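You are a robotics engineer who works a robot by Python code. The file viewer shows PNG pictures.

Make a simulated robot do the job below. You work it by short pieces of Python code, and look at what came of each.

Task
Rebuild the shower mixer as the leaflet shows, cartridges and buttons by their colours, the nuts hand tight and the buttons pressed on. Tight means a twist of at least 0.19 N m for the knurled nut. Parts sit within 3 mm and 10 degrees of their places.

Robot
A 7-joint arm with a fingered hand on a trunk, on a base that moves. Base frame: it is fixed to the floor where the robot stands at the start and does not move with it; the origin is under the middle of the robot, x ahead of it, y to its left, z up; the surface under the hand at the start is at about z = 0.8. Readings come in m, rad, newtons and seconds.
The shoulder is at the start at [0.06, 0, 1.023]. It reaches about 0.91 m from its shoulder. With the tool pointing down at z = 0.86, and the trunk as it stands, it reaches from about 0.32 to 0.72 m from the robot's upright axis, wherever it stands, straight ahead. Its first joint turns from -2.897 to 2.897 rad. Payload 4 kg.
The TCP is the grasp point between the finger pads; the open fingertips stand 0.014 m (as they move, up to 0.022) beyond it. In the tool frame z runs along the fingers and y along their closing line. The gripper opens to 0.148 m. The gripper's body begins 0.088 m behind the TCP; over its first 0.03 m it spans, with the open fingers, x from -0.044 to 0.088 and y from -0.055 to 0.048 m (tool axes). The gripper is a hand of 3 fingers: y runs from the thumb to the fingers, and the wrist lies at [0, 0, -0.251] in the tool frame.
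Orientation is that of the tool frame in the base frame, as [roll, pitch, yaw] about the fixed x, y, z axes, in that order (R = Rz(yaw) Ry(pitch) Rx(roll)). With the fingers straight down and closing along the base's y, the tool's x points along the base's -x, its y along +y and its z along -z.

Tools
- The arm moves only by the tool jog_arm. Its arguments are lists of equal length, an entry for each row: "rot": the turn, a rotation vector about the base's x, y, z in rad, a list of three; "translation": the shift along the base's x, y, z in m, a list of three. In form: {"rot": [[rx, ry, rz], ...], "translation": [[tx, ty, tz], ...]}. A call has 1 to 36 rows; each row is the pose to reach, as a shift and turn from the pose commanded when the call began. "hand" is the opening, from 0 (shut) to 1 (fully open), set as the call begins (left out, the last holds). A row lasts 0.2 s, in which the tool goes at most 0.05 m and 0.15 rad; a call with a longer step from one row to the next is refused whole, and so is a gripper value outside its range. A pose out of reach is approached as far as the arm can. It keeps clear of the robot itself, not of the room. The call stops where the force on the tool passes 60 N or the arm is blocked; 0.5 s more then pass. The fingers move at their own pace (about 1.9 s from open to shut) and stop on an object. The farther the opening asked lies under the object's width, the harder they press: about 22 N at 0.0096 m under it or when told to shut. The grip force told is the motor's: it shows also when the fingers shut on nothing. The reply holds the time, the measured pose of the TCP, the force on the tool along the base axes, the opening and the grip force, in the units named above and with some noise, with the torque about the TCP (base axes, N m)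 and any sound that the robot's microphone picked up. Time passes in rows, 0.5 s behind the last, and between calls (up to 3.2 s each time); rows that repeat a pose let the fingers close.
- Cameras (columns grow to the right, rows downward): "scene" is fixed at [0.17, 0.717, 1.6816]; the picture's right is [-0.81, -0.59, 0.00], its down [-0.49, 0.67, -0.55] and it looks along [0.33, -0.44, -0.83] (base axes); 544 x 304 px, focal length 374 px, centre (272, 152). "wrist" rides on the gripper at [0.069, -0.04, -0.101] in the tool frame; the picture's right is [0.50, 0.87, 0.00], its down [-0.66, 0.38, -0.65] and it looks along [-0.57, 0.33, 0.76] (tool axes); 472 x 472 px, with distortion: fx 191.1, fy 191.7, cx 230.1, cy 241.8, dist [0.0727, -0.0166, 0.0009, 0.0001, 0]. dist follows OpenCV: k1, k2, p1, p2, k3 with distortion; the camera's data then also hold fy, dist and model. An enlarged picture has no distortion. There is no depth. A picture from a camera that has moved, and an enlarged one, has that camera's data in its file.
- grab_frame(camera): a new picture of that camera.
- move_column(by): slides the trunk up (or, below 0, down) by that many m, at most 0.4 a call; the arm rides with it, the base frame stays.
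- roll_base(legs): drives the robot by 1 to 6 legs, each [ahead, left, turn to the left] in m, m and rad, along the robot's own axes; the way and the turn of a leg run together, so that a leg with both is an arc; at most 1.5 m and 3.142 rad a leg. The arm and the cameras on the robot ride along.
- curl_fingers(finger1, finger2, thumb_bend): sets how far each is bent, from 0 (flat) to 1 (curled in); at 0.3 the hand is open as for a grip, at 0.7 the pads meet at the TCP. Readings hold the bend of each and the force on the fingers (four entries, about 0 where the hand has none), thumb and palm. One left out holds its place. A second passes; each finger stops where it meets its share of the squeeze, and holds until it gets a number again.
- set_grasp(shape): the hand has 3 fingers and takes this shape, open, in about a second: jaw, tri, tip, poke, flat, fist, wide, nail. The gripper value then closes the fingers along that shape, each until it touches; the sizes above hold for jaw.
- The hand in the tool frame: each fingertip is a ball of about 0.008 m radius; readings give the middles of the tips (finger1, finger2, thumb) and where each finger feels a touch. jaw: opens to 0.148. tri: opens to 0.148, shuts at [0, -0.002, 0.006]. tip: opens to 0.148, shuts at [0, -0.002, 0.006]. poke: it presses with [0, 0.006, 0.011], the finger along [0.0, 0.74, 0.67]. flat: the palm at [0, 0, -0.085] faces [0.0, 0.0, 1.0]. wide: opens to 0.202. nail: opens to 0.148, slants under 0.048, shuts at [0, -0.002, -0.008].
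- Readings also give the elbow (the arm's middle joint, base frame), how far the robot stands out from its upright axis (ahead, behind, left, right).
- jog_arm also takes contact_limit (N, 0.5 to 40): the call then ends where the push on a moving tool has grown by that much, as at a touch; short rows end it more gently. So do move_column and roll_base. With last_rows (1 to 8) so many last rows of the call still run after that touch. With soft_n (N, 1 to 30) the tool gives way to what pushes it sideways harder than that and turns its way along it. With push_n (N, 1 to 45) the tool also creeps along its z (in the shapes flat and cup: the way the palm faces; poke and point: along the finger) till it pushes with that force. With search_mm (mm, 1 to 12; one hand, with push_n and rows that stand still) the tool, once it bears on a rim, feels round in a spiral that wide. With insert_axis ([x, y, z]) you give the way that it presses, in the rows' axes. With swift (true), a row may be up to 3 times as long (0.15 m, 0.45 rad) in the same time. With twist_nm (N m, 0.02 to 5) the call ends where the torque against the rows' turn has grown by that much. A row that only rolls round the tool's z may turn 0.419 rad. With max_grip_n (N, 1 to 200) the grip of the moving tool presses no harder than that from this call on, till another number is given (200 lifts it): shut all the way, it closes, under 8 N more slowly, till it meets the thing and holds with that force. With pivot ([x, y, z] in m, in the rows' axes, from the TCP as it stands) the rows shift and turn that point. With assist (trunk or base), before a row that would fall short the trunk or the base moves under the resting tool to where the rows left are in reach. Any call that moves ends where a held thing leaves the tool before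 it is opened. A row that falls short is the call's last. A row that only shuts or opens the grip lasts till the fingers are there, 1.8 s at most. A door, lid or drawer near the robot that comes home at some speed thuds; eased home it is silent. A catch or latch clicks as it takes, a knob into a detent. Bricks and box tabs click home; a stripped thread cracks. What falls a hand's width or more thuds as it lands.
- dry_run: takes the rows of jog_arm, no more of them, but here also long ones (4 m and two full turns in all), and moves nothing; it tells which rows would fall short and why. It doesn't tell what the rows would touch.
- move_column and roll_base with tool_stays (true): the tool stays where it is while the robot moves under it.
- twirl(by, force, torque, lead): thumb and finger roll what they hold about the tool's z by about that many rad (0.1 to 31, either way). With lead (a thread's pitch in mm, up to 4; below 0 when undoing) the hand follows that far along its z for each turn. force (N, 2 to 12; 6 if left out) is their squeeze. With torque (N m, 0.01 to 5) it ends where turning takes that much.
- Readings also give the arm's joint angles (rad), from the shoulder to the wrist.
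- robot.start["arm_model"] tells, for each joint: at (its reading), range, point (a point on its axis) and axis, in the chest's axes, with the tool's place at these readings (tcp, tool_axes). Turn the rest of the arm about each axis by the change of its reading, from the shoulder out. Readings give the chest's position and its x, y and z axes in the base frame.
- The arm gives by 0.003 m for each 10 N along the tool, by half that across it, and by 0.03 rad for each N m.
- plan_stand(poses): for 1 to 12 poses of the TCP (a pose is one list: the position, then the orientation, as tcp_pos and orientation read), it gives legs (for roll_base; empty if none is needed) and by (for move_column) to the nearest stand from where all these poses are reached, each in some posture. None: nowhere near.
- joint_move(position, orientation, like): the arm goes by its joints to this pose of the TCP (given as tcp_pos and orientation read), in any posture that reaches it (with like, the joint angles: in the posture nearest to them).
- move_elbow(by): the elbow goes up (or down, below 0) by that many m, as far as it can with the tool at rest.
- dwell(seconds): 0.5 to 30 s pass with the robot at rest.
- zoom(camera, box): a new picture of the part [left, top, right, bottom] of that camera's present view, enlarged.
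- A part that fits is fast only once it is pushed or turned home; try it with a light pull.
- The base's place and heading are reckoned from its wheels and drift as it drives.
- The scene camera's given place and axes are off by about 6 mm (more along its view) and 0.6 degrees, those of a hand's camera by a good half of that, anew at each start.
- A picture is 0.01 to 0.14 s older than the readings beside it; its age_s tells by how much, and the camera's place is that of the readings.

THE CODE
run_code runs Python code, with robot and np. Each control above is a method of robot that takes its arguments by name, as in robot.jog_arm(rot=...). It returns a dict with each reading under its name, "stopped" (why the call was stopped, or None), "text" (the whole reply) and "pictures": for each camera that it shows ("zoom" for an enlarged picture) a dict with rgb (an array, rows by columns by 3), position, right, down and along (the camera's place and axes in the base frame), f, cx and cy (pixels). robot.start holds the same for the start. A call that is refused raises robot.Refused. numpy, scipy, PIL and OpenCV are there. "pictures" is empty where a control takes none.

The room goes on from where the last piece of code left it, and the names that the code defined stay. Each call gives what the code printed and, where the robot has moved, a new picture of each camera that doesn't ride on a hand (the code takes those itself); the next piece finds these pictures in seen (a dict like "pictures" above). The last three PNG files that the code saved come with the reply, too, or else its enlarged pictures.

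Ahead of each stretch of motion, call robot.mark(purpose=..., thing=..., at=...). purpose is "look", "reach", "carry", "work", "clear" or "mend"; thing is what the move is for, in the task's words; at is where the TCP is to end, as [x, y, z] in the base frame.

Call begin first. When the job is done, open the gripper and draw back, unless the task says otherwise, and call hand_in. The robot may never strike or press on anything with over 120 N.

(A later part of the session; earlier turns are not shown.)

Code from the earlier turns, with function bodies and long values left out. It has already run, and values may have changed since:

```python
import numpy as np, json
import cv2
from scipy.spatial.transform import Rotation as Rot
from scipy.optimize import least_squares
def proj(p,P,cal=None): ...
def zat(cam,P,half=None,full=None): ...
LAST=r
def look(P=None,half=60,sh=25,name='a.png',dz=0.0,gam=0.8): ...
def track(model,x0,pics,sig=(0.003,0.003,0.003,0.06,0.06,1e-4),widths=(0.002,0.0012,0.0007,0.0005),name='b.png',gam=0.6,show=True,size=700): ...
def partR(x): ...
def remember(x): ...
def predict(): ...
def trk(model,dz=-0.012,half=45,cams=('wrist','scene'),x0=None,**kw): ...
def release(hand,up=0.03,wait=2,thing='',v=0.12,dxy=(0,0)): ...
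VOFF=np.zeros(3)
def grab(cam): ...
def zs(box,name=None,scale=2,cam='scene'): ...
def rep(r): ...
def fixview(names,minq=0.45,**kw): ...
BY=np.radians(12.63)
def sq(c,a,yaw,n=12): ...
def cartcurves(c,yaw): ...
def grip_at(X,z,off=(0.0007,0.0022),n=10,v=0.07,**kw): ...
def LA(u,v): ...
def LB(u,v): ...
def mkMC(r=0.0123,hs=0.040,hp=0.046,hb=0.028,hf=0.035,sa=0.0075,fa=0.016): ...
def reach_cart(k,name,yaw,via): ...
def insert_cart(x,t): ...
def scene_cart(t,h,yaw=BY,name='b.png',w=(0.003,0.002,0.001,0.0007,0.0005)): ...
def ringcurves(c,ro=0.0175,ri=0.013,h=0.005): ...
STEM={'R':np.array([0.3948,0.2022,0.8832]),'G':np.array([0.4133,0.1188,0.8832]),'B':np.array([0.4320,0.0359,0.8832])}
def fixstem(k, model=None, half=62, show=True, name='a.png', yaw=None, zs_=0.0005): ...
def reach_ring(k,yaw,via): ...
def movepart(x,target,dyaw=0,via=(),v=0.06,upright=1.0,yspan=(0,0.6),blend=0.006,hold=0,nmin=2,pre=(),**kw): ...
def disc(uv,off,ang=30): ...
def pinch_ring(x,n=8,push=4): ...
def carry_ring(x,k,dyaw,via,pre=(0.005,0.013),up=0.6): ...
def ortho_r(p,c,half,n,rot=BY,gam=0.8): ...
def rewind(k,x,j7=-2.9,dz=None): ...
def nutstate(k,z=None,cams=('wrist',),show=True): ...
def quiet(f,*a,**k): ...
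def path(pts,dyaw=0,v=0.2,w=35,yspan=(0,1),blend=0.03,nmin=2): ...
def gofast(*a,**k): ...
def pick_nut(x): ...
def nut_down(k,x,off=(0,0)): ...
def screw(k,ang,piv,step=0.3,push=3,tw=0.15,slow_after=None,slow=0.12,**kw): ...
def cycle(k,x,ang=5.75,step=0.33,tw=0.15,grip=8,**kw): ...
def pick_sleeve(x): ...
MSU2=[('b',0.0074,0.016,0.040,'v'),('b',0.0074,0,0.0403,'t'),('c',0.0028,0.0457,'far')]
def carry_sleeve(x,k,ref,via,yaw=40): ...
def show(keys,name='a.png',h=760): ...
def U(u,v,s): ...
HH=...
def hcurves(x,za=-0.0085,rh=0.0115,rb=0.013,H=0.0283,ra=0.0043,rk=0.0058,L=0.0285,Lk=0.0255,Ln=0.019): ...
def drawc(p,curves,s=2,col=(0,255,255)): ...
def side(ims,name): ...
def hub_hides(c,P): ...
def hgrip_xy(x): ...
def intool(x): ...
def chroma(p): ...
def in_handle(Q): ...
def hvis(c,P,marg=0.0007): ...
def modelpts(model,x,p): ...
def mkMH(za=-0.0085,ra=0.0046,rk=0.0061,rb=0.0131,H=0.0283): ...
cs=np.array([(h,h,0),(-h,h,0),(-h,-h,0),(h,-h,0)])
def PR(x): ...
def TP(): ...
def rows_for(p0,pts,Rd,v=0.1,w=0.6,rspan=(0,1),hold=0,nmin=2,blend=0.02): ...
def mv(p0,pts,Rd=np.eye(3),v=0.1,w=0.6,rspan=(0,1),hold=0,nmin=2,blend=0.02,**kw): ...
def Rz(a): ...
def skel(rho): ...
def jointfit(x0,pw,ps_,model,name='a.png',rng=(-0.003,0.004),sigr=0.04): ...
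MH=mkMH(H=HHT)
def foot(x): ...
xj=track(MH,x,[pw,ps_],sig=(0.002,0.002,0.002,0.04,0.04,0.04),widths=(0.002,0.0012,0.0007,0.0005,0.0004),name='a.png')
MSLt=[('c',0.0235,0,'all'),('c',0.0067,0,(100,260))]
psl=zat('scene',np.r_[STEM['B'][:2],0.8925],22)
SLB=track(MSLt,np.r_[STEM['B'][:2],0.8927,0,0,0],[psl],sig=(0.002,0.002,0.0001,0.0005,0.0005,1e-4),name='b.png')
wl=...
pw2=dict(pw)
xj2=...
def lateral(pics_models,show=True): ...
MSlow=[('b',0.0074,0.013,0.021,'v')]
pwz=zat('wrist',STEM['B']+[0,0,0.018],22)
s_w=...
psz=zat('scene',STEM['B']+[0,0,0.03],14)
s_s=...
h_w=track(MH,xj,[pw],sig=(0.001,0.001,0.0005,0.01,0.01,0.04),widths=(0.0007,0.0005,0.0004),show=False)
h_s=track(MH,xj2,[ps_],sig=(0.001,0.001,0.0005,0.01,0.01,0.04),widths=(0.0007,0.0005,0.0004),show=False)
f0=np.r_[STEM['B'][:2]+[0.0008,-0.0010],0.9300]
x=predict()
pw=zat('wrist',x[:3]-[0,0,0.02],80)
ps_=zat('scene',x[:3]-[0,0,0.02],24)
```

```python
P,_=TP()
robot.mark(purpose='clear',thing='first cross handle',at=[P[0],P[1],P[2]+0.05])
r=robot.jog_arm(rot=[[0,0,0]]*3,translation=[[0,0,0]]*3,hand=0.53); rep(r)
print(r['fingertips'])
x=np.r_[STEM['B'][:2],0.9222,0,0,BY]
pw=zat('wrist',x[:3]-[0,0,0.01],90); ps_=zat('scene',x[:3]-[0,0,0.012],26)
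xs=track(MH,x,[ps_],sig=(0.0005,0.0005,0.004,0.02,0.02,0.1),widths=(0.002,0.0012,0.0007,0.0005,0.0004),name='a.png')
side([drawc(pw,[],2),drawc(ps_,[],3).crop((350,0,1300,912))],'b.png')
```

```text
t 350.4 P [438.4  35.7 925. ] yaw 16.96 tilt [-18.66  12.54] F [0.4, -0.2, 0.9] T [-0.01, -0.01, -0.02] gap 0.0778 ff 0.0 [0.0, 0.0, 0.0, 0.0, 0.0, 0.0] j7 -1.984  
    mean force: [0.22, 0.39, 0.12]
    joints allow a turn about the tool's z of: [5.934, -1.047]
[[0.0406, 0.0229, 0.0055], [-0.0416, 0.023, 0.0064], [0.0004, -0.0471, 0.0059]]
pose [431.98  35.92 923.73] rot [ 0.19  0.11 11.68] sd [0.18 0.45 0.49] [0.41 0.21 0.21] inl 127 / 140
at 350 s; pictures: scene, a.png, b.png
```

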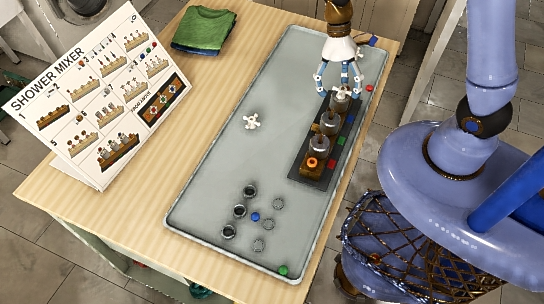

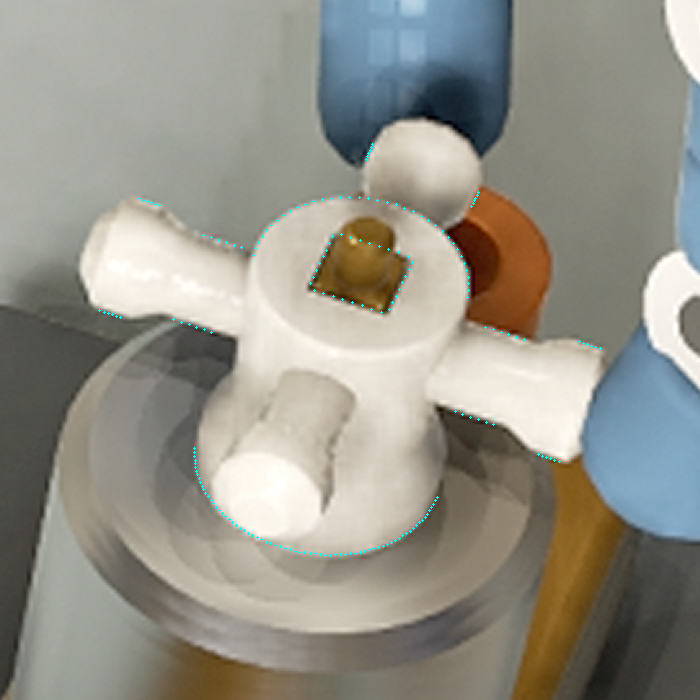

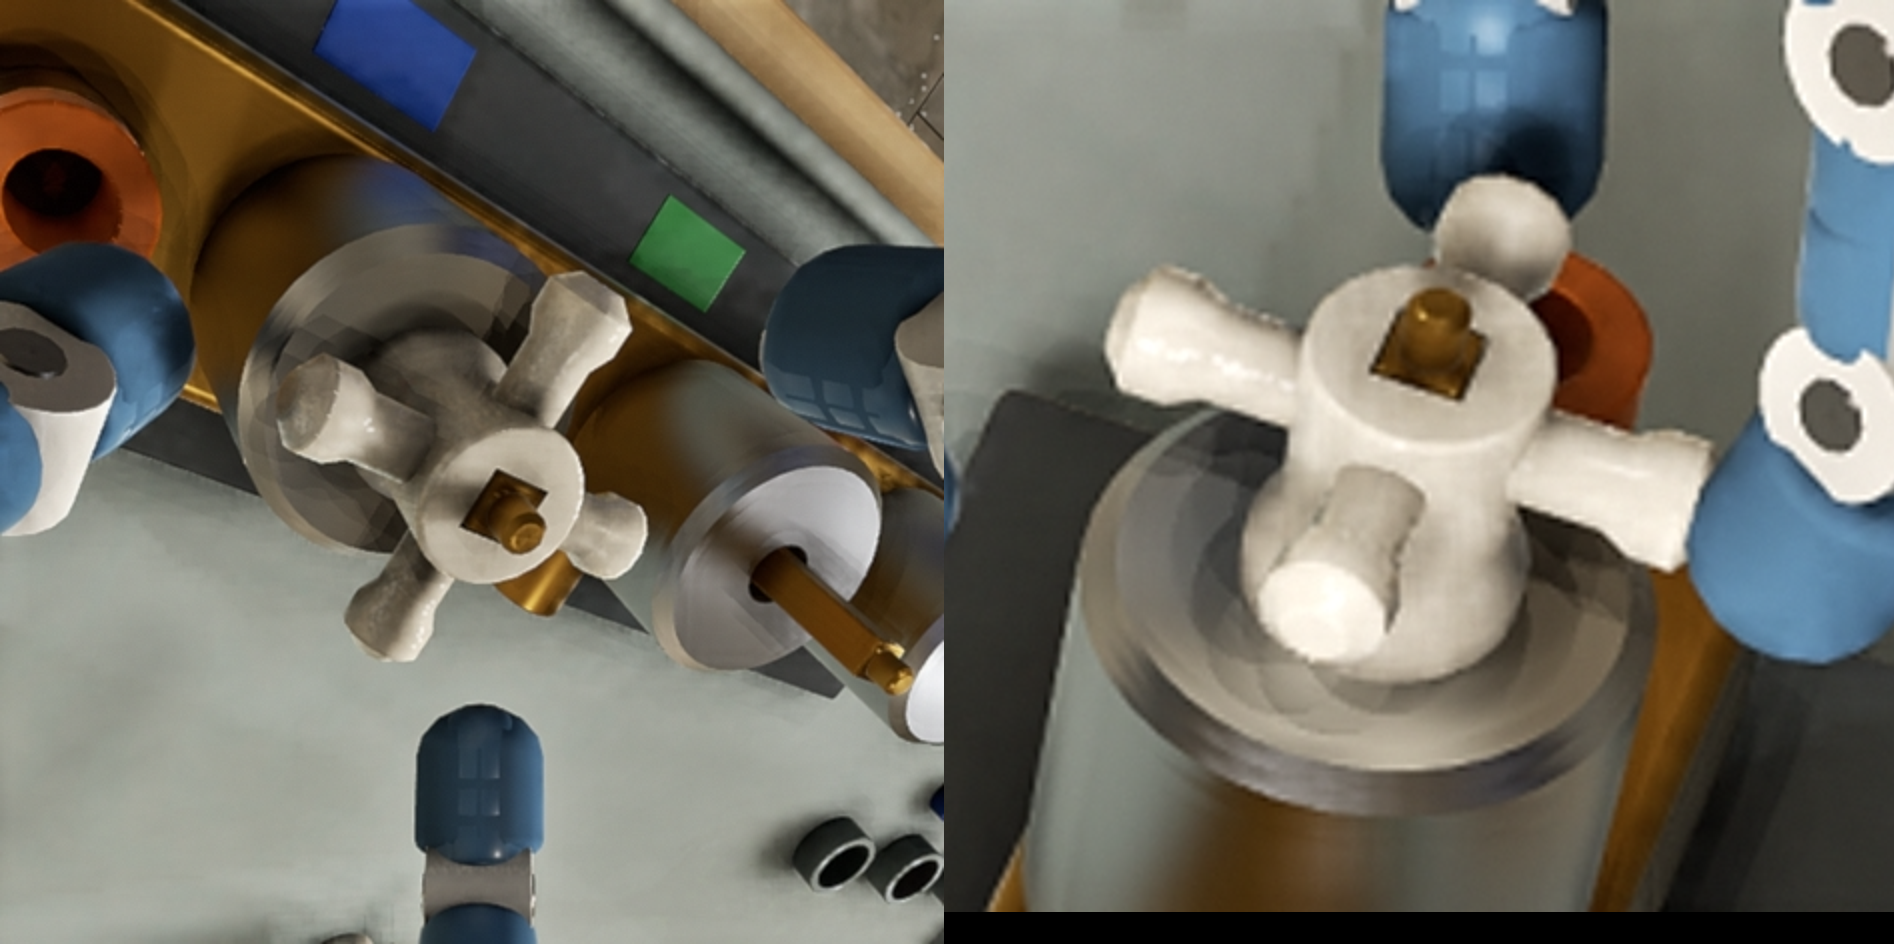

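```python
def Rtool(yaw): return Rz(np.radians(yaw))@np.diag([-1.,1,-1])
def goR(target,yaw,via=(),v=0.2,rspan=(0,1),hold=0,blend=0.03,w=0.7,**kw):
    P,R=TP()
    return mv(P,[np.array(q,float) for q in via]+[np.array(target,float)],Rtool(yaw)@R.T,v=v,w=w,rspan=rspan,hold=hold,blend=blend,**kw)
HAX=np.array([0.0006,-0.0002])   # hand's own axis in my calibrated tool frame
def vgrip_xy(x,yaw,dy=0.0108):
    return x[:2]-(Rtool(yaw)@np.r_[HAX[0],HAX[1]+dy,0])[:2]
P,_=TP()
mv(P,[P+[0,0,0.042]],v=0.1)
x=HH['hA'].copy(); ya=np.degrees(x[5])+45; g=vgrip_xy(x,ya)
robot.mark(purpose='reach',thing='second cross handle',at=[g[0],g[1],0.831])
goR([g[0],g[1],0.860],ya,via=[[0.475,-0.07,0.962]],rspan=(0.05,0.8),hand=0.058/0.148,hold=1)
x=trk(MH,dz=-0.01,half=65,x0=x,cams=('wrist',),sig=(0.002,0.002,0.001,0.003,0.003,0.05))
look(x[:3],half=110,sh=35)
```

```text
t 351.5 P [438.2  34.5 967.7] yaw 16.85 tilt [-18.54  12.44] F [-0.2, -0.1, -0.2] T [-0.02, 0.02, -0.01] gap 0.0779 ff 0.0 [0.0, 0.0, 0.0, 0.0, 0.1, 0.0] j7 -1.965  
    joints allow a turn about the tool's z of: [5.76, -1.047]
t 353.6 P [ 523.4 -224.2  857.9] yaw 48.26 tilt [ 0.11 -0.12] F [0.1, 0.0, 0.4] T [0.02, 0.02, -0.02] gap 0.0596 ff 0.0 [0.0, 0.0, 0.1, 0.0, 0.1, 0.0] j7 -2.871  
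    joints allow a turn about the tool's z of: [6.283, -0.873]
pred [ 513.3 -215.8  832.8] [0. 0. 3.]
pose [ 513.1  -216.26  832.09] rot [ 0.07 -0.06  2.79] sd [0.05 0.26 0.38] [0.16 0.13 0.12] inl 134 / 149
in tool [ 0.93 13.01 25.73]
at 354 s; pictures: scene, b.png, a.png
```

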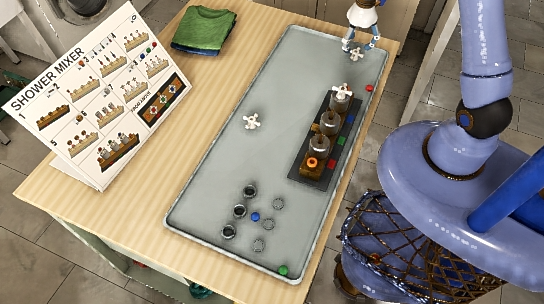

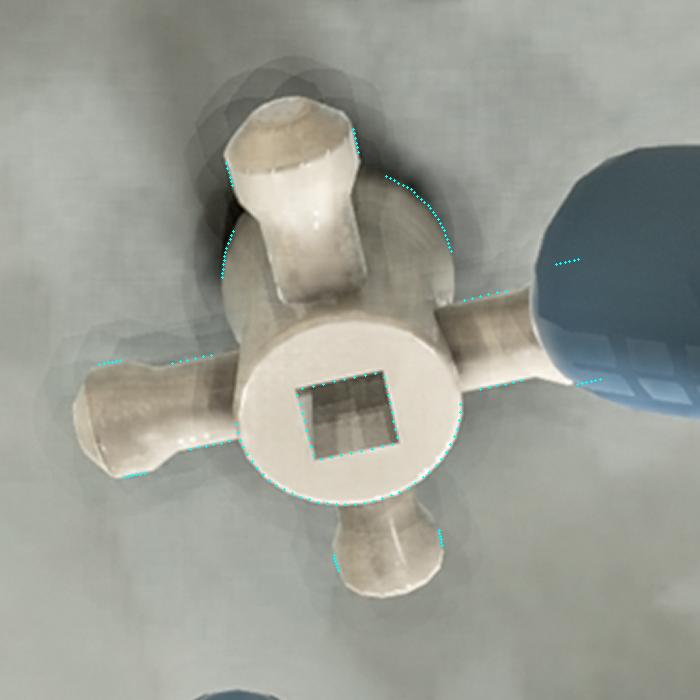

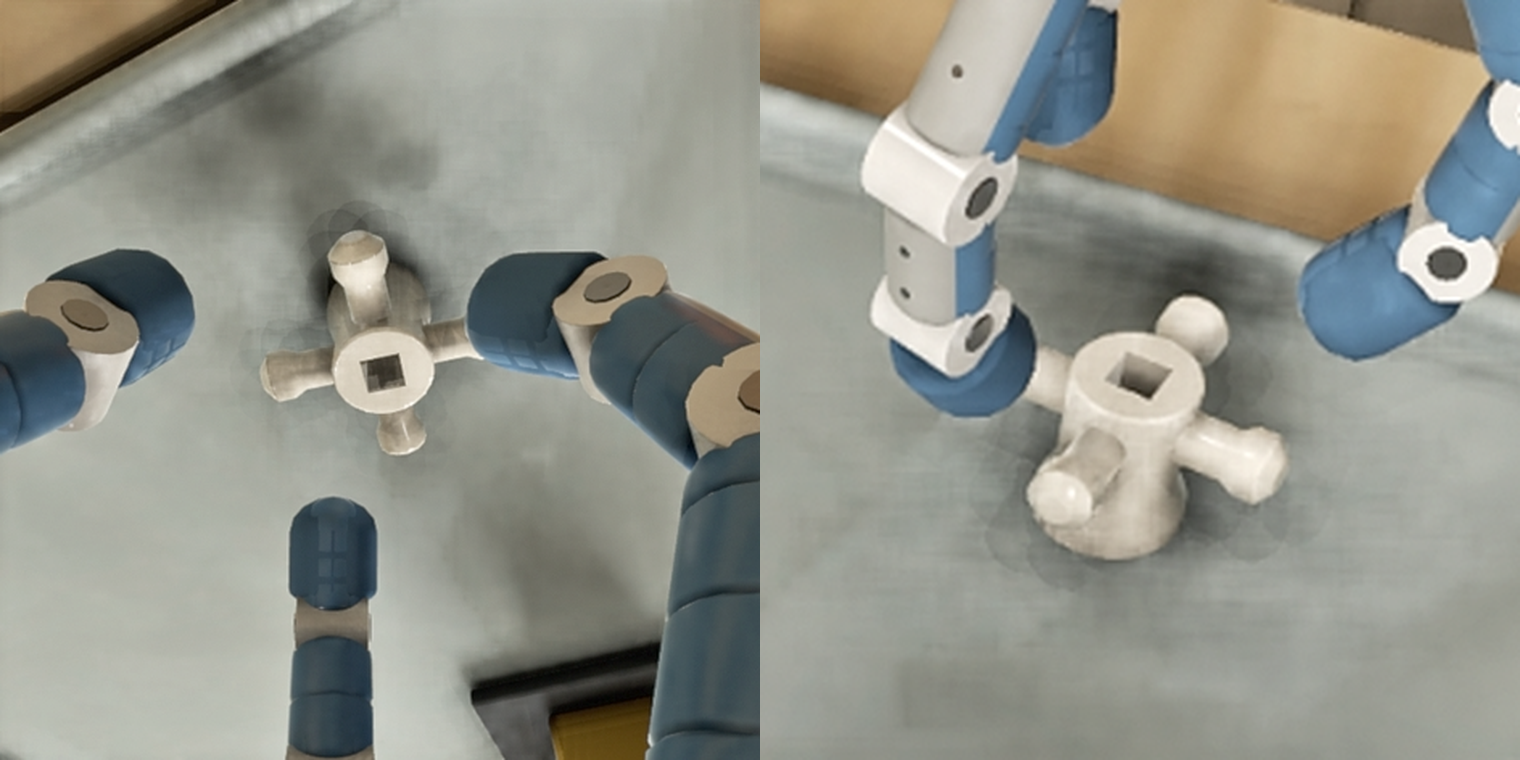

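```python
def settle_on(x,want,yaw=None,v=0.06,hold=1,**kw):
    """move so that the part at x comes to stand at 'want' in the tool frame, tool level"""
    P,R=TP(); 
    if yaw is None: yaw=np.degrees(np.arctan2(-R[1,0],-R[0,0]))
    return goR(x[:3]-Rtool(yaw)@np.array(want),yaw,v=v,hold=hold,**kw)
WANT=np.array([0.0006,0.0106,-0.0016])
settle_on(x,WANT,yaw=np.degrees(x[5])+45)
x=trk(MH,dz=-0.01,half=80,x0=x,cams=('wrist',),sig=(0.002,0.002,0.002,0.003,0.003,0.05))
look(x[:3]-[0,0,0.008],half=110,sh=30)
```

```text
t 354.7 P [ 519.1 -221.1  831.7] yaw 47.87 tilt [ 0.1  -0.13] F [0.2, 0.2, -0.1] T [-0.01, -0.01, 0.04] gap 0.0596 ff 0.1 [0.0, 0.1, 0.0, 0.1, 0.1, 0.0] j7 -2.836  
    joints allow a turn about the tool's z of: [6.283, -0.873]
pred [ 513.1  -216.26  832.09] [ 0.07 -0.06  2.79]
pose [ 512.43 -216.07  833.02] rot [ 0.12 -0.15  2.83] sd [0.06 0.3  0.36] [0.16 0.13 0.13] inl 125 / 145
in tool [ 0.76  8.32 -1.38]
at 355 s; pictures: scene, b.png, a.png
```

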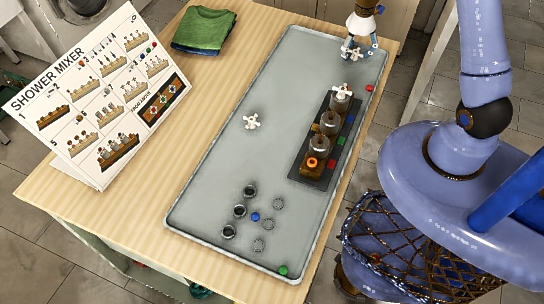

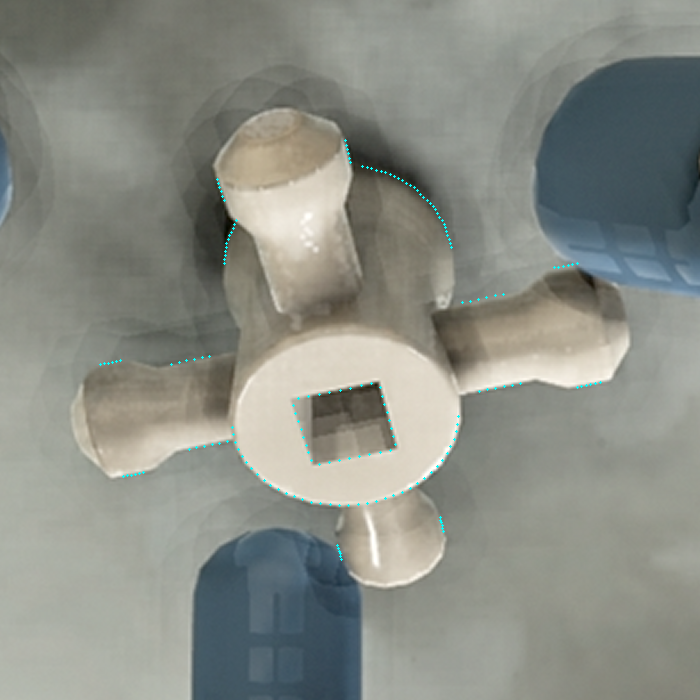

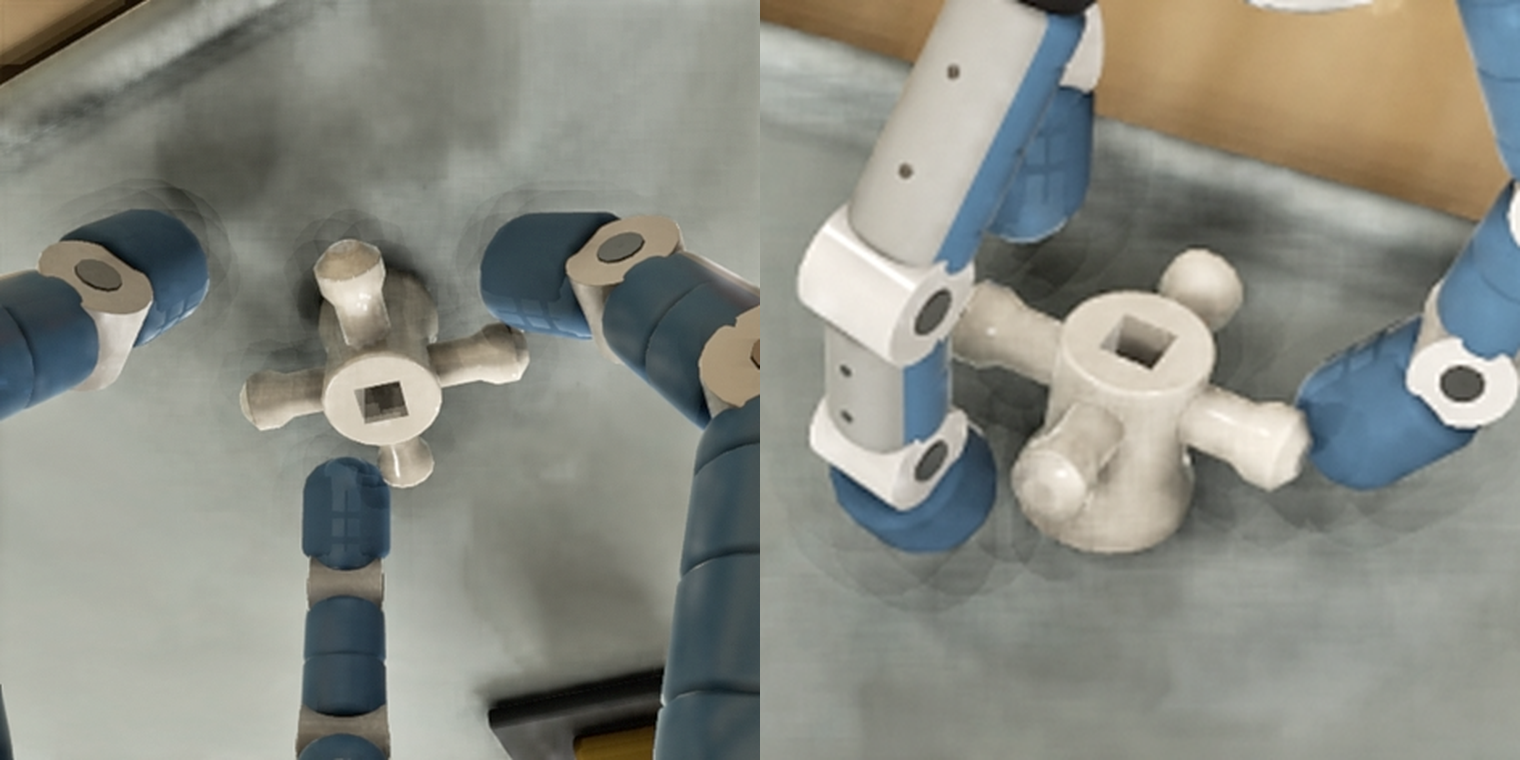

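```python
q,R_=intool(x); P,_=TP()
d=R_@np.r_[(q-WANT)[:2]*0.9,0]
mv(P,[P+d],v=0.03,nmin=1,max_grip_n=6)
x=trk(MH,dz=-0.01,half=80,x0=x,cams=('wrist',),sig=(0.002,0.002,0.002,0.003,0.003,0.05),show=False)
q,_=intool(x)
if abs(q[1]-WANT[1])<0.0014 and abs(q[0]-WANT[0])<0.0015:
    r=robot.curl_fingers(finger1=0.7,finger2=0.7,thumb_bend=0.75); rep(r); print(r['fingertips'],r['bend'])
    x=trk(MH,dz=-0.01,half=80,x0=x,cams=('wrist',),sig=(0.002,0.002,0.002,0.04,0.04,0.05))
    look(x[:3]-[0,0,0.008],half=100,sh=26)
```

```text
t 355.2 P [ 522.1 -222.5  831.1] yaw 47.71 tilt [ 0.09 -0.15] F [0.3, -0.4, -0.4] T [0.02, -0.01, -0.02] gap 0.0596 ff 0.1 [0.1, 0.0, 0.0, 0.1, 0.0, 0.0] j7 -2.838  
    joints allow a turn about the tool's z of: [6.283, -0.873]
pred [ 512.43 -216.07  833.02] [ 0.12 -0.15  2.83]
pose [ 513.52 -215.16  832.04] rot [ 0.19 -0.2   2.72] sd [0.06 0.28 0.34] [0.16 0.13 0.12] inl 131 / 152
in tool [ 0.36 11.26 -0.94]
t 356.5 P [ 521.9 -222.3  831.1] yaw 47.71 tilt [ 0.11 -0.16] F [-0.5, -0.1, -0.4] T [0.01, -0.04, 0.06] gap 0.0354 ff 0.0 [0.0, 0.0, 0.0, 0.1, 0.0, 0.0] j7 -2.838  
    mean force: [-0.21, 0.17, 0.18]
[[0.026, 0.0149, 0.0085], [-0.026, 0.0157, 0.0087], [0.0003, -0.0271, 0.0093]] [0.57, 0.57, 0.62]
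pred [ 513.52 -215.16  832.04] [ 0.19 -0.2   2.72]
pose [ 513.38 -215.79  832.72] rot [0.2  0.07 2.91] sd [0.05 0.29 0.32] [0.4  0.17 0.13] inl 152 / 161
in tool [ 0.93 10.71 -1.65]
at 356 s; pictures: scene, b.png, a.png
```

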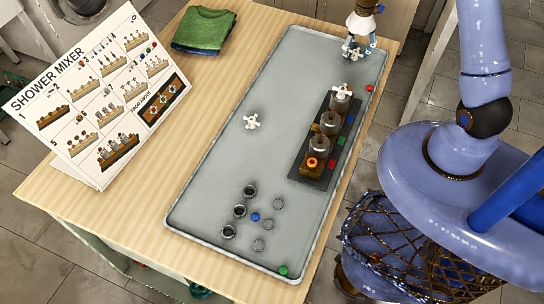

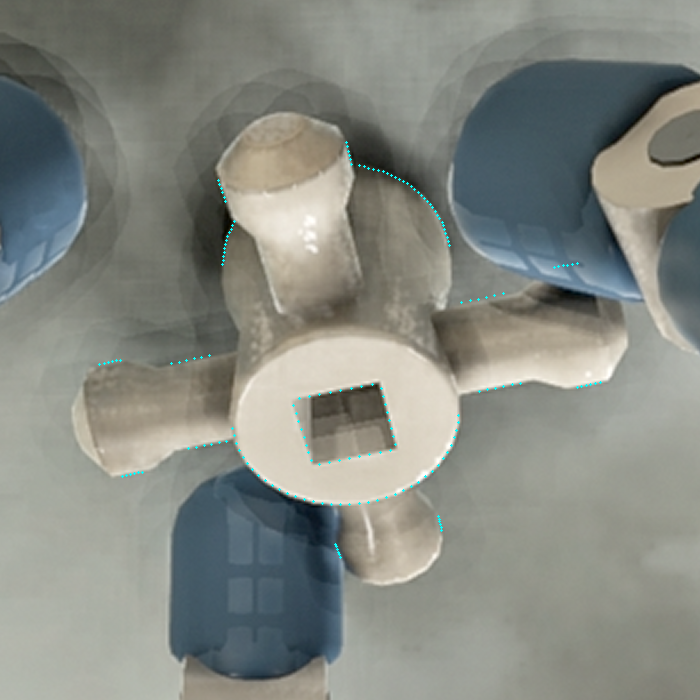

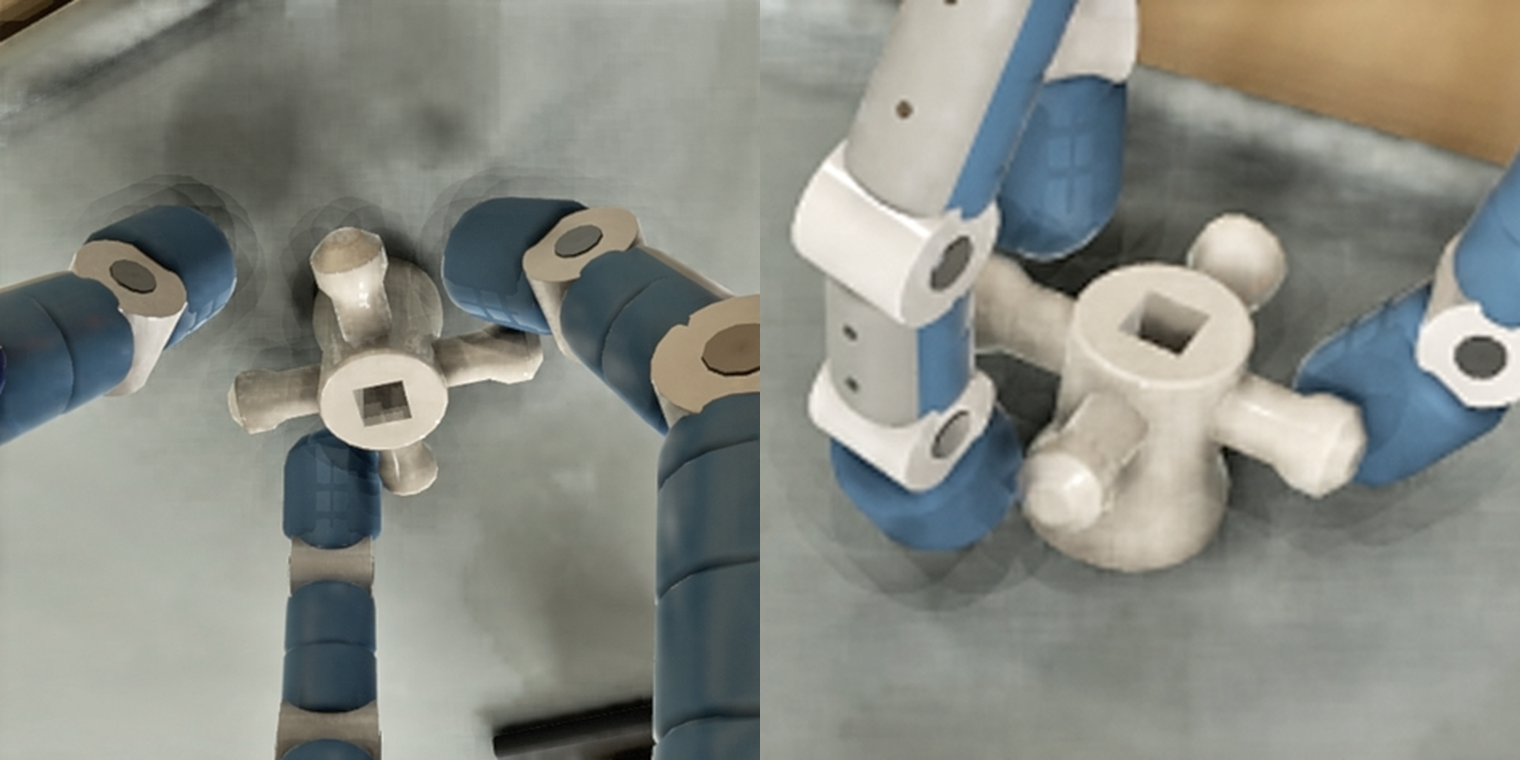

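```python
r=robot.jog_arm(rot=[[0,0,0]]*4,translation=[[0,0,0.0015]]*4); rep(r); print(r['fingertips'],r['bend'])
x=trk(MH,dz=-0.01,half=80,x0=x,cams=('wrist',),sig=(0.002,0.002,0.002,0.04,0.04,0.05))
look(x[:3]-[0,0,0.008],half=100,sh=26)
```

```text
t 357.8 P [ 521.4 -223.3  832.9] yaw 47.72 tilt [ 0.15 -0.15] F [-0.3, -0.3, -0.7] T [-0.01, 0.0, -0.01] gap 0.0137 ff 3.4 [1.9, 2.4, 0.0, 0.0, 1.8, 0.0] j7 -2.838  
    mean force: [-0.23, -0.19, 0.11]
    touch: [[0.0146, 0.011, 0.0091], [-0.0157, 0.0101, 0.0078], [-0.0006, -0.001, 0.0052]]
    joints allow a turn about the tool's z of: [6.283, -0.873]
[[0.0211, 0.0121, 0.0102], [-0.0192, 0.0115, 0.0083], [-0.0001, -0.007, 0.0038]] [0.6, 0.61, 0.69]
pred [ 513.38 -215.79  832.72] [0.2  0.07 2.91]
pose [ 513.39 -214.31  832.92] rot [-2.34  0.23  4.28] sd [0.15 0.51 0.6 ] [0.63 0.45 0.27] inl 38 / 66
in tool [-1.25 11.96 -0.02]
at 358 s; pictures: scene, b.png, a.png
```

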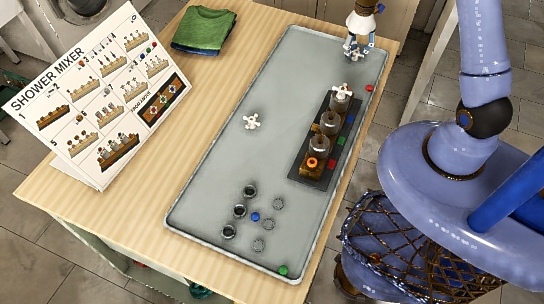

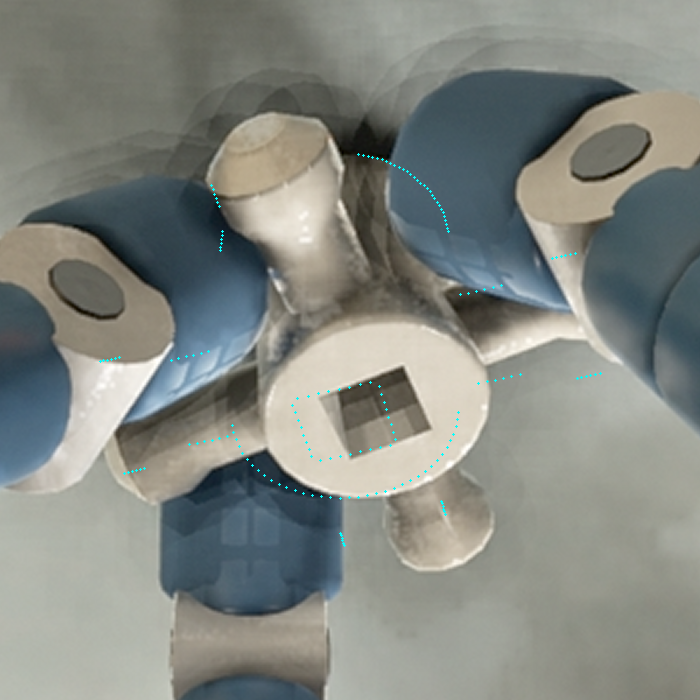

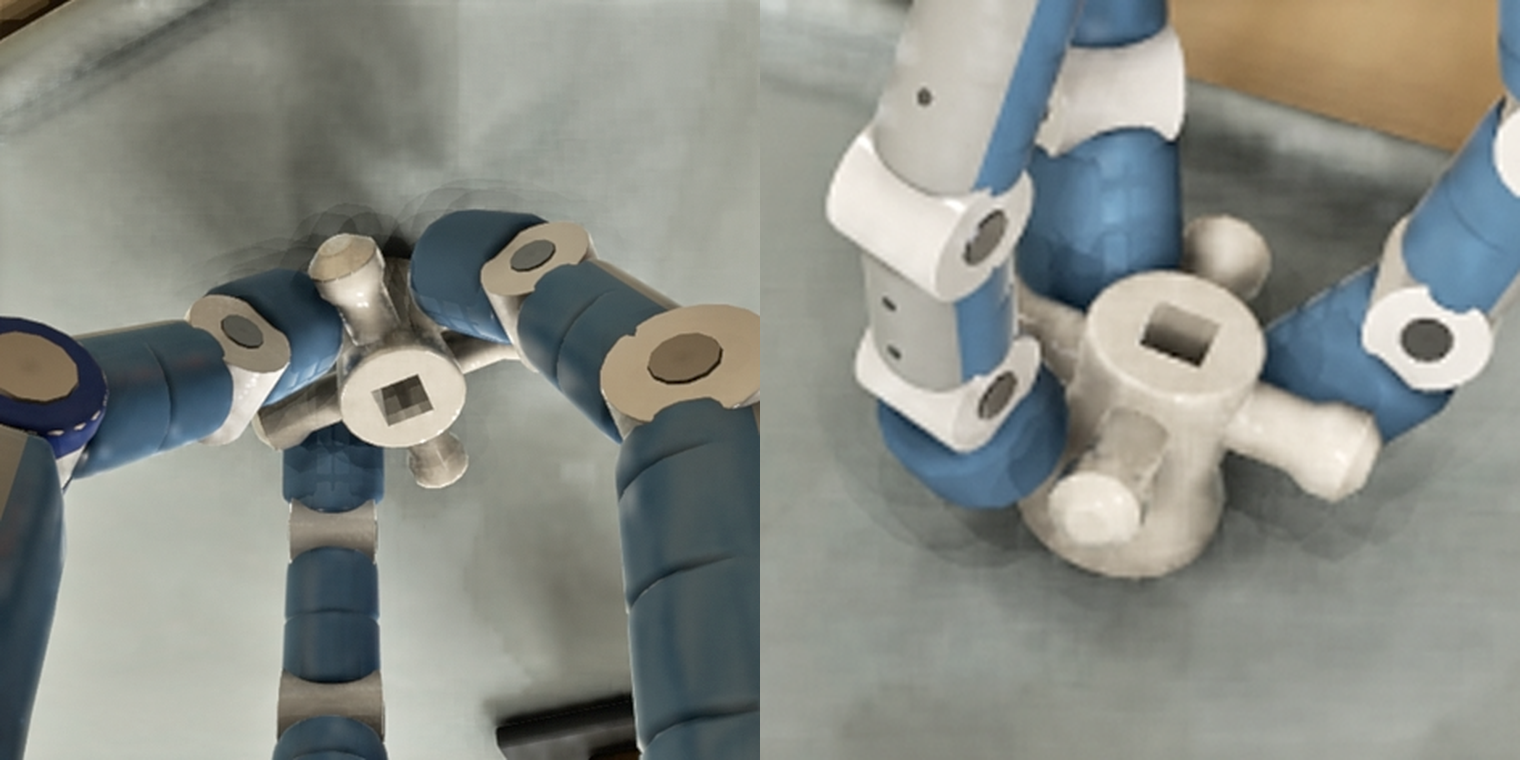

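```python
def findsq(p,X,rad=0.009):
    """corners of the dark square hole in the white hub top near X"""
    a=p['rgb'].astype(float).mean(2); u=np.array(proj(p,X)[:2]); sc=p['f']/np.linalg.norm(X-np.array(p['position']))
    n=int(rad*sc*1.6); x0,y0=int(u[0])-n,int(u[1])-n; x0=max(x0,0); y0=max(y0,0)
    sub=a[y0:y0+2*n,x0:x0+2*n]; sub=cv2.resize(sub,None,fx=4,fy=4,interpolation=cv2.INTER_CUBIC)
    top=np.percentile(sub,80); best=None
    for fr in (0.93,0.9,0.85,0.8):
        m=(sub<top*fr).astype(np.uint8); cs_,hi=cv2.findContours(m,cv2.RETR_LIST,cv2.CHAIN_APPROX_NONE)
        for c_ in cs_:
            A=cv2.contourArea(c_)/16/sc**2
            if 3e-5<A<9e-5 and c_.min()>0 and c_.max()<sub.shape[0]-1:
                hull=cv2.convexHull(c_); ap=cv2.approxPolyDP(hull,0.05*cv2.arcLength(hull,True),True)
                if len(ap)==4:
                    sol=cv2.contourArea(c_)/cv2.contourArea(ap)
                    if best is None or abs(sol-1)<best[0]: best=(abs(sol-1),(ap[:,0]+0.5)/4-0.5+[x0,y0])
    return None if best is None else best[1]
def sqinit(x0,pics):
    obs=[(p,findsq(p,x0[:3])) for p in pics]; obs=[o for o in obs if o[1] is not None]; print('squares found',len(obs))
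    y=x0.copy()
    for it in range(2):
        prs=[]
        for p,c_ in obs:
            Um=np.array([proj(p,X)[:2] for X in cs@PR(y).T+y[:3]]); A=Um-Um.mean(0); B=c_-c_.mean(0)
            prs.append((p,c_[[np.argmin(np.linalg.norm(B-a,axis=1)) for a in A]]))
        def res(z):
            X=cs@PR(z).T+z[:3]
            return np.r_[np.concatenate([(np.array([proj(p,q)[:2] for q in X])-c_).ravel() for p,c_ in prs]),(z[:3]-x0[:3])/0.004,(z[3:]-x0[3:])/0.12]
        y=least_squares(res,y,x_scale=[1e-3]*3+[0.05]*3).x
    print('init',np.round(y[:3]*1000,1),np.round(np.degrees(y[3:]),1)); return y
def hpose(x0,name='a.png',scene=True,show=True):
    pw=zat('wrist',x0[:3]-[0,0,0.012],75); pics=[pw]
    if scene: pics.append(zat('scene',x0[:3]-[0,0,0.012],20))
    y=sqinit(x0,pics)
    out=[]
    for p in pics:
        out.append(track(MH,y,[p],sig=(0.001,0.001,0.001,0.08,0.08,0.05),widths=(0.0015,0.001,0.0007,0.0005),name='a.png' if p is pw else 'b.png',show=show))
    print('in tool',np.round(intool(out[0])[0]*1000,1))
    return out,pics
(xw,xs),(pw,ps_)=hpose(np.r_[0.512,-0.214,0.833,0,0,0.05])
```

```text
squares found 2
init [ 510.5 -215.   833. ] [ 0.9 -3.9 11.8]
pose [ 510.15 -215.1   833.33] rot [ 0.96 -3.89 11.56] sd [0.05 0.29 0.33] [0.41 0.37 0.22] inl 102 / 120
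pose [ 510.62 -214.74  833.26] rot [ 1.25 -5.35 11.18] sd [0.26 0.69 0.62] [0.37 0.26 0.26] inl 104 / 118
in tool [ 1.5 13.8 -0.4]
at 358 s; pictures: a.png, b.png
```

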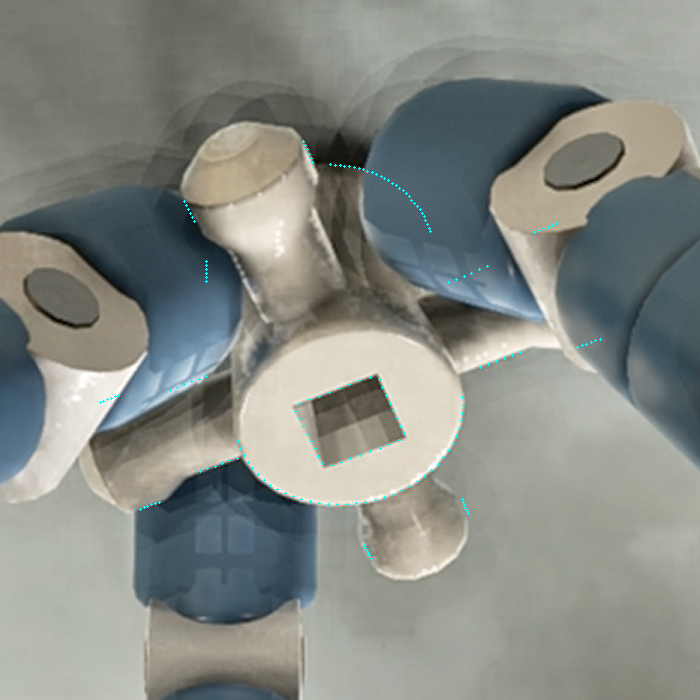

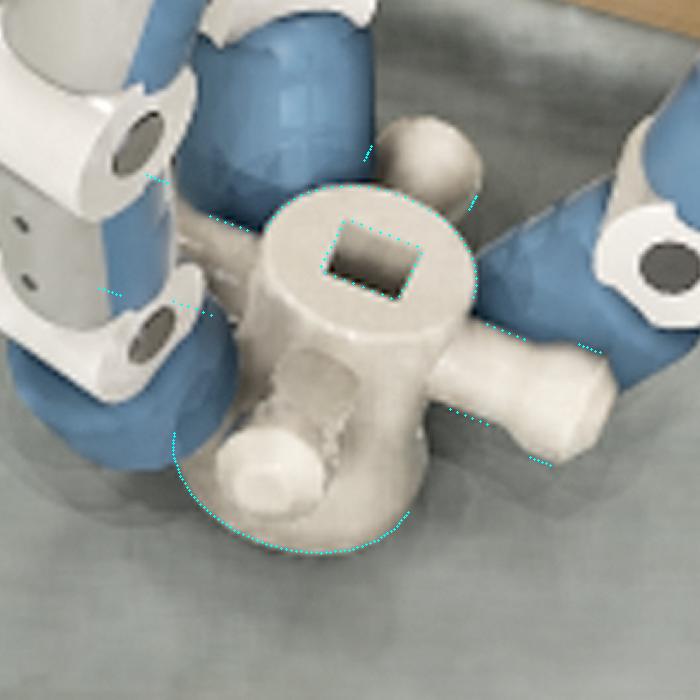

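```python
x=xw.copy(); x[3:5]=np.radians([1.1,-4.5]); remember(x)
def relrot(x): 
    P,R=TP(); M=(R@np.diag([-1.,1,-1])).T@PR(x); return np.round(np.degrees(Rot.from_matrix(M).as_euler('xyz')),1)
print(relrot(x))
robot.mark(purpose='carry',thing='second cross handle to the green stem',at=[STEM['G'][0]+0.01,STEM['G'][1]-0.007,0.925])
P,_=TP()
r=mv(P,[P+[0,0,0.012]],v=0.02,hold=1); print(r['fingertips'],r['bend'])
(xw,xs),(pw,ps_)=hpose(predict()); print(relrot(xw))
```

```text
[  0.3  -4.5 -36.2]
t 359.0 P [ 520.4 -222.3  844.7] yaw 47.82 tilt [-0.15  0.16] F [0.0, -1.0, -0.2] T [-0.01, 0.0, 0.0] gap 0.0135 ff 2.9 [2.0, 2.2, 0.0, 0.0, 1.4, 0.0] j7 -2.843  
    touch: [[0.0135, 0.0111, 0.0083], [-0.0147, 0.01, 0.0081], [-0.0014, -0.0004, 0.0047]]
    joints allow a turn about the tool's z of: [6.283, -0.873]
[[0.0211, 0.0121, 0.0102], [-0.0187, 0.0106, 0.0098], [-0.0001, -0.007, 0.0038]] [0.6, 0.61, 0.69]
squares found 2
init [ 509.4 -213.5  844.6] [ 2.5 -3.5 12.8]
pose [ 508.92 -213.82  844.91] rot [ 0.02 -4.91 12.11] sd [0.06 0.29 0.32] [0.4  0.34 0.21] inl 102 / 110
pose [ 509.8  -213.46  844.97] rot [ 0.29 -5.1  13.25] sd [0.26 0.69 0.61] [0.37 0.2  0.24] inl 123 / 140
in tool [ 1.4 14.2 -0.2]
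[ -1.2  -4.9 -35.7]
at 359 s; pictures: scene, a.png, b.png
```

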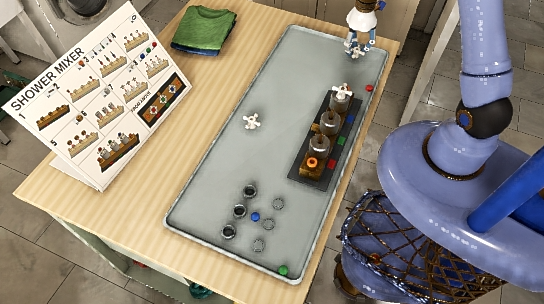

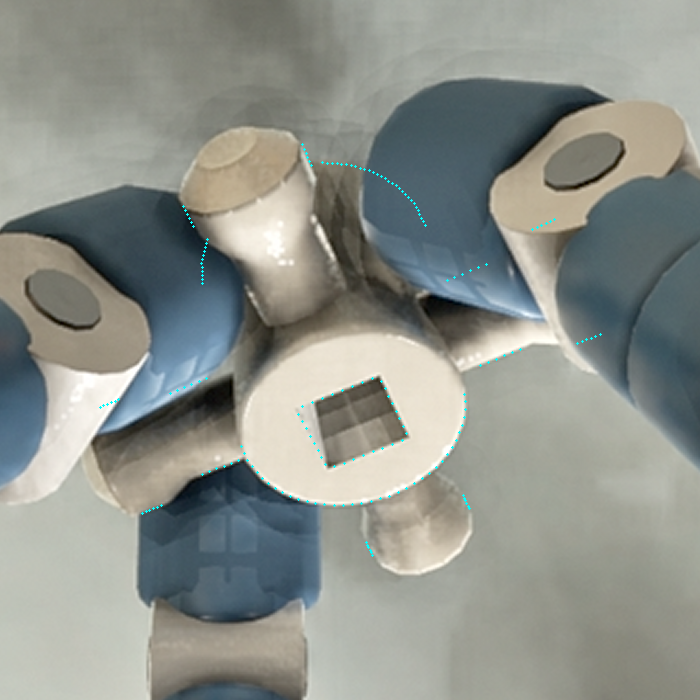

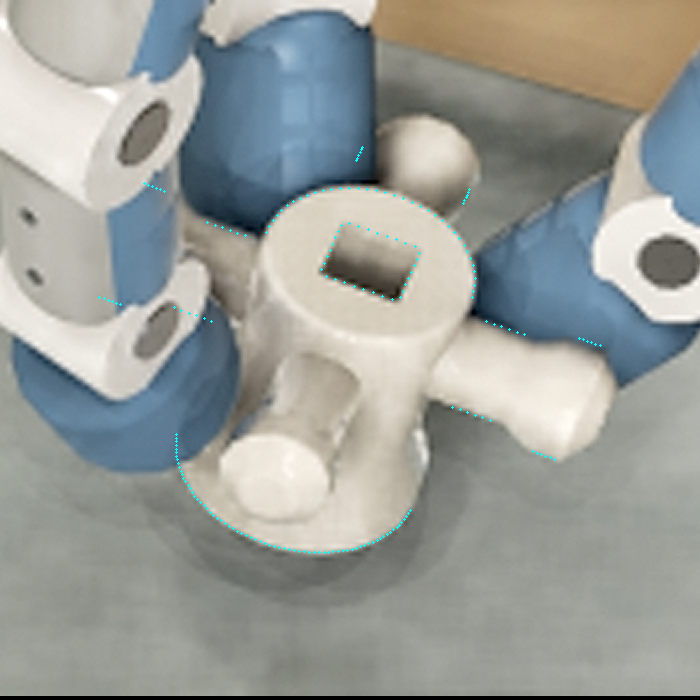

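```python
x=xw.copy(); x[3:6]=np.radians([0.1,-5.0,12.5]); remember(x)
Rd=Rz(BY)@PR(x).T
f0=foot(x)
r=mv(f0,[f0+[-0.008,0.03,0.06],np.array([0.47,-0.06,0.956]),np.r_[STEM['G'][:2],0.954]],Rd,v=0.17,rspan=(0.1,0.8),blend=0.04,hold=1)
print(r['fingertips'],r['bend'])
fixstem('G',model=MSU2,name='c.png')
(xw,xs),(pw,ps_)=hpose(predict()); print(relrot(xw),(foot(xw)-STEM['G'])*1000,(foot(xs)-STEM['G'])*1000)
```

```text
t 361.8 P [424.9 111.6 981.4] yaw 47.63 tilt [-5.02 -0.07] F [0.2, 0.7, 0.3] T [0.0, -0.05, -0.01] gap 0.0132 ff 2.5 [2.0, 2.5, 0.0, 0.0, 1.5, 0.0] j7 -2.068  
    touch: [[0.0133, 0.0113, 0.0087], [-0.0145, 0.0102, 0.0084], [-0.0009, 0.0004, 0.0049]]
    joints allow a turn about the tool's z of: [5.061, -0.873]
[[0.02, 0.0122, 0.0108], [-0.0187, 0.0106, 0.0098], [-0.0001, -0.007, 0.0038]] [0.6, 0.61, 0.69]
pose [413.25 118.4  883.16] rot [ 0.   -0.04 12.58] sd [0.1  0.29 0.48] [0.17 0.16 0.83] inl 41 / 52
VOFF [0.05 0.4  0.04]
squares found 2
init [414.  121.  982.3] [-0.2 -0.6 12.9]
pose [413.54 121.2  982.33] rot [-1.09 -0.82 12.63] sd [0.06 0.34 0.39] [0.47 0.38 0.21] inl 93 / 122
pose [414.07 121.08 982.86] rot [-0.56 -1.08 13.23] sd [0.25 0.6  0.69] [0.38 0.21 0.21] inl 120 / 145
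in tool [ 1.  14.6  0.1]
[ -2.3  -5.5 -34.9] [ 0.65258298  1.85050166 70.23616598] [ 1.32038573  1.9994201  70.76252351]
at 362 s; pictures: scene, c.png, a.png, b.png
```

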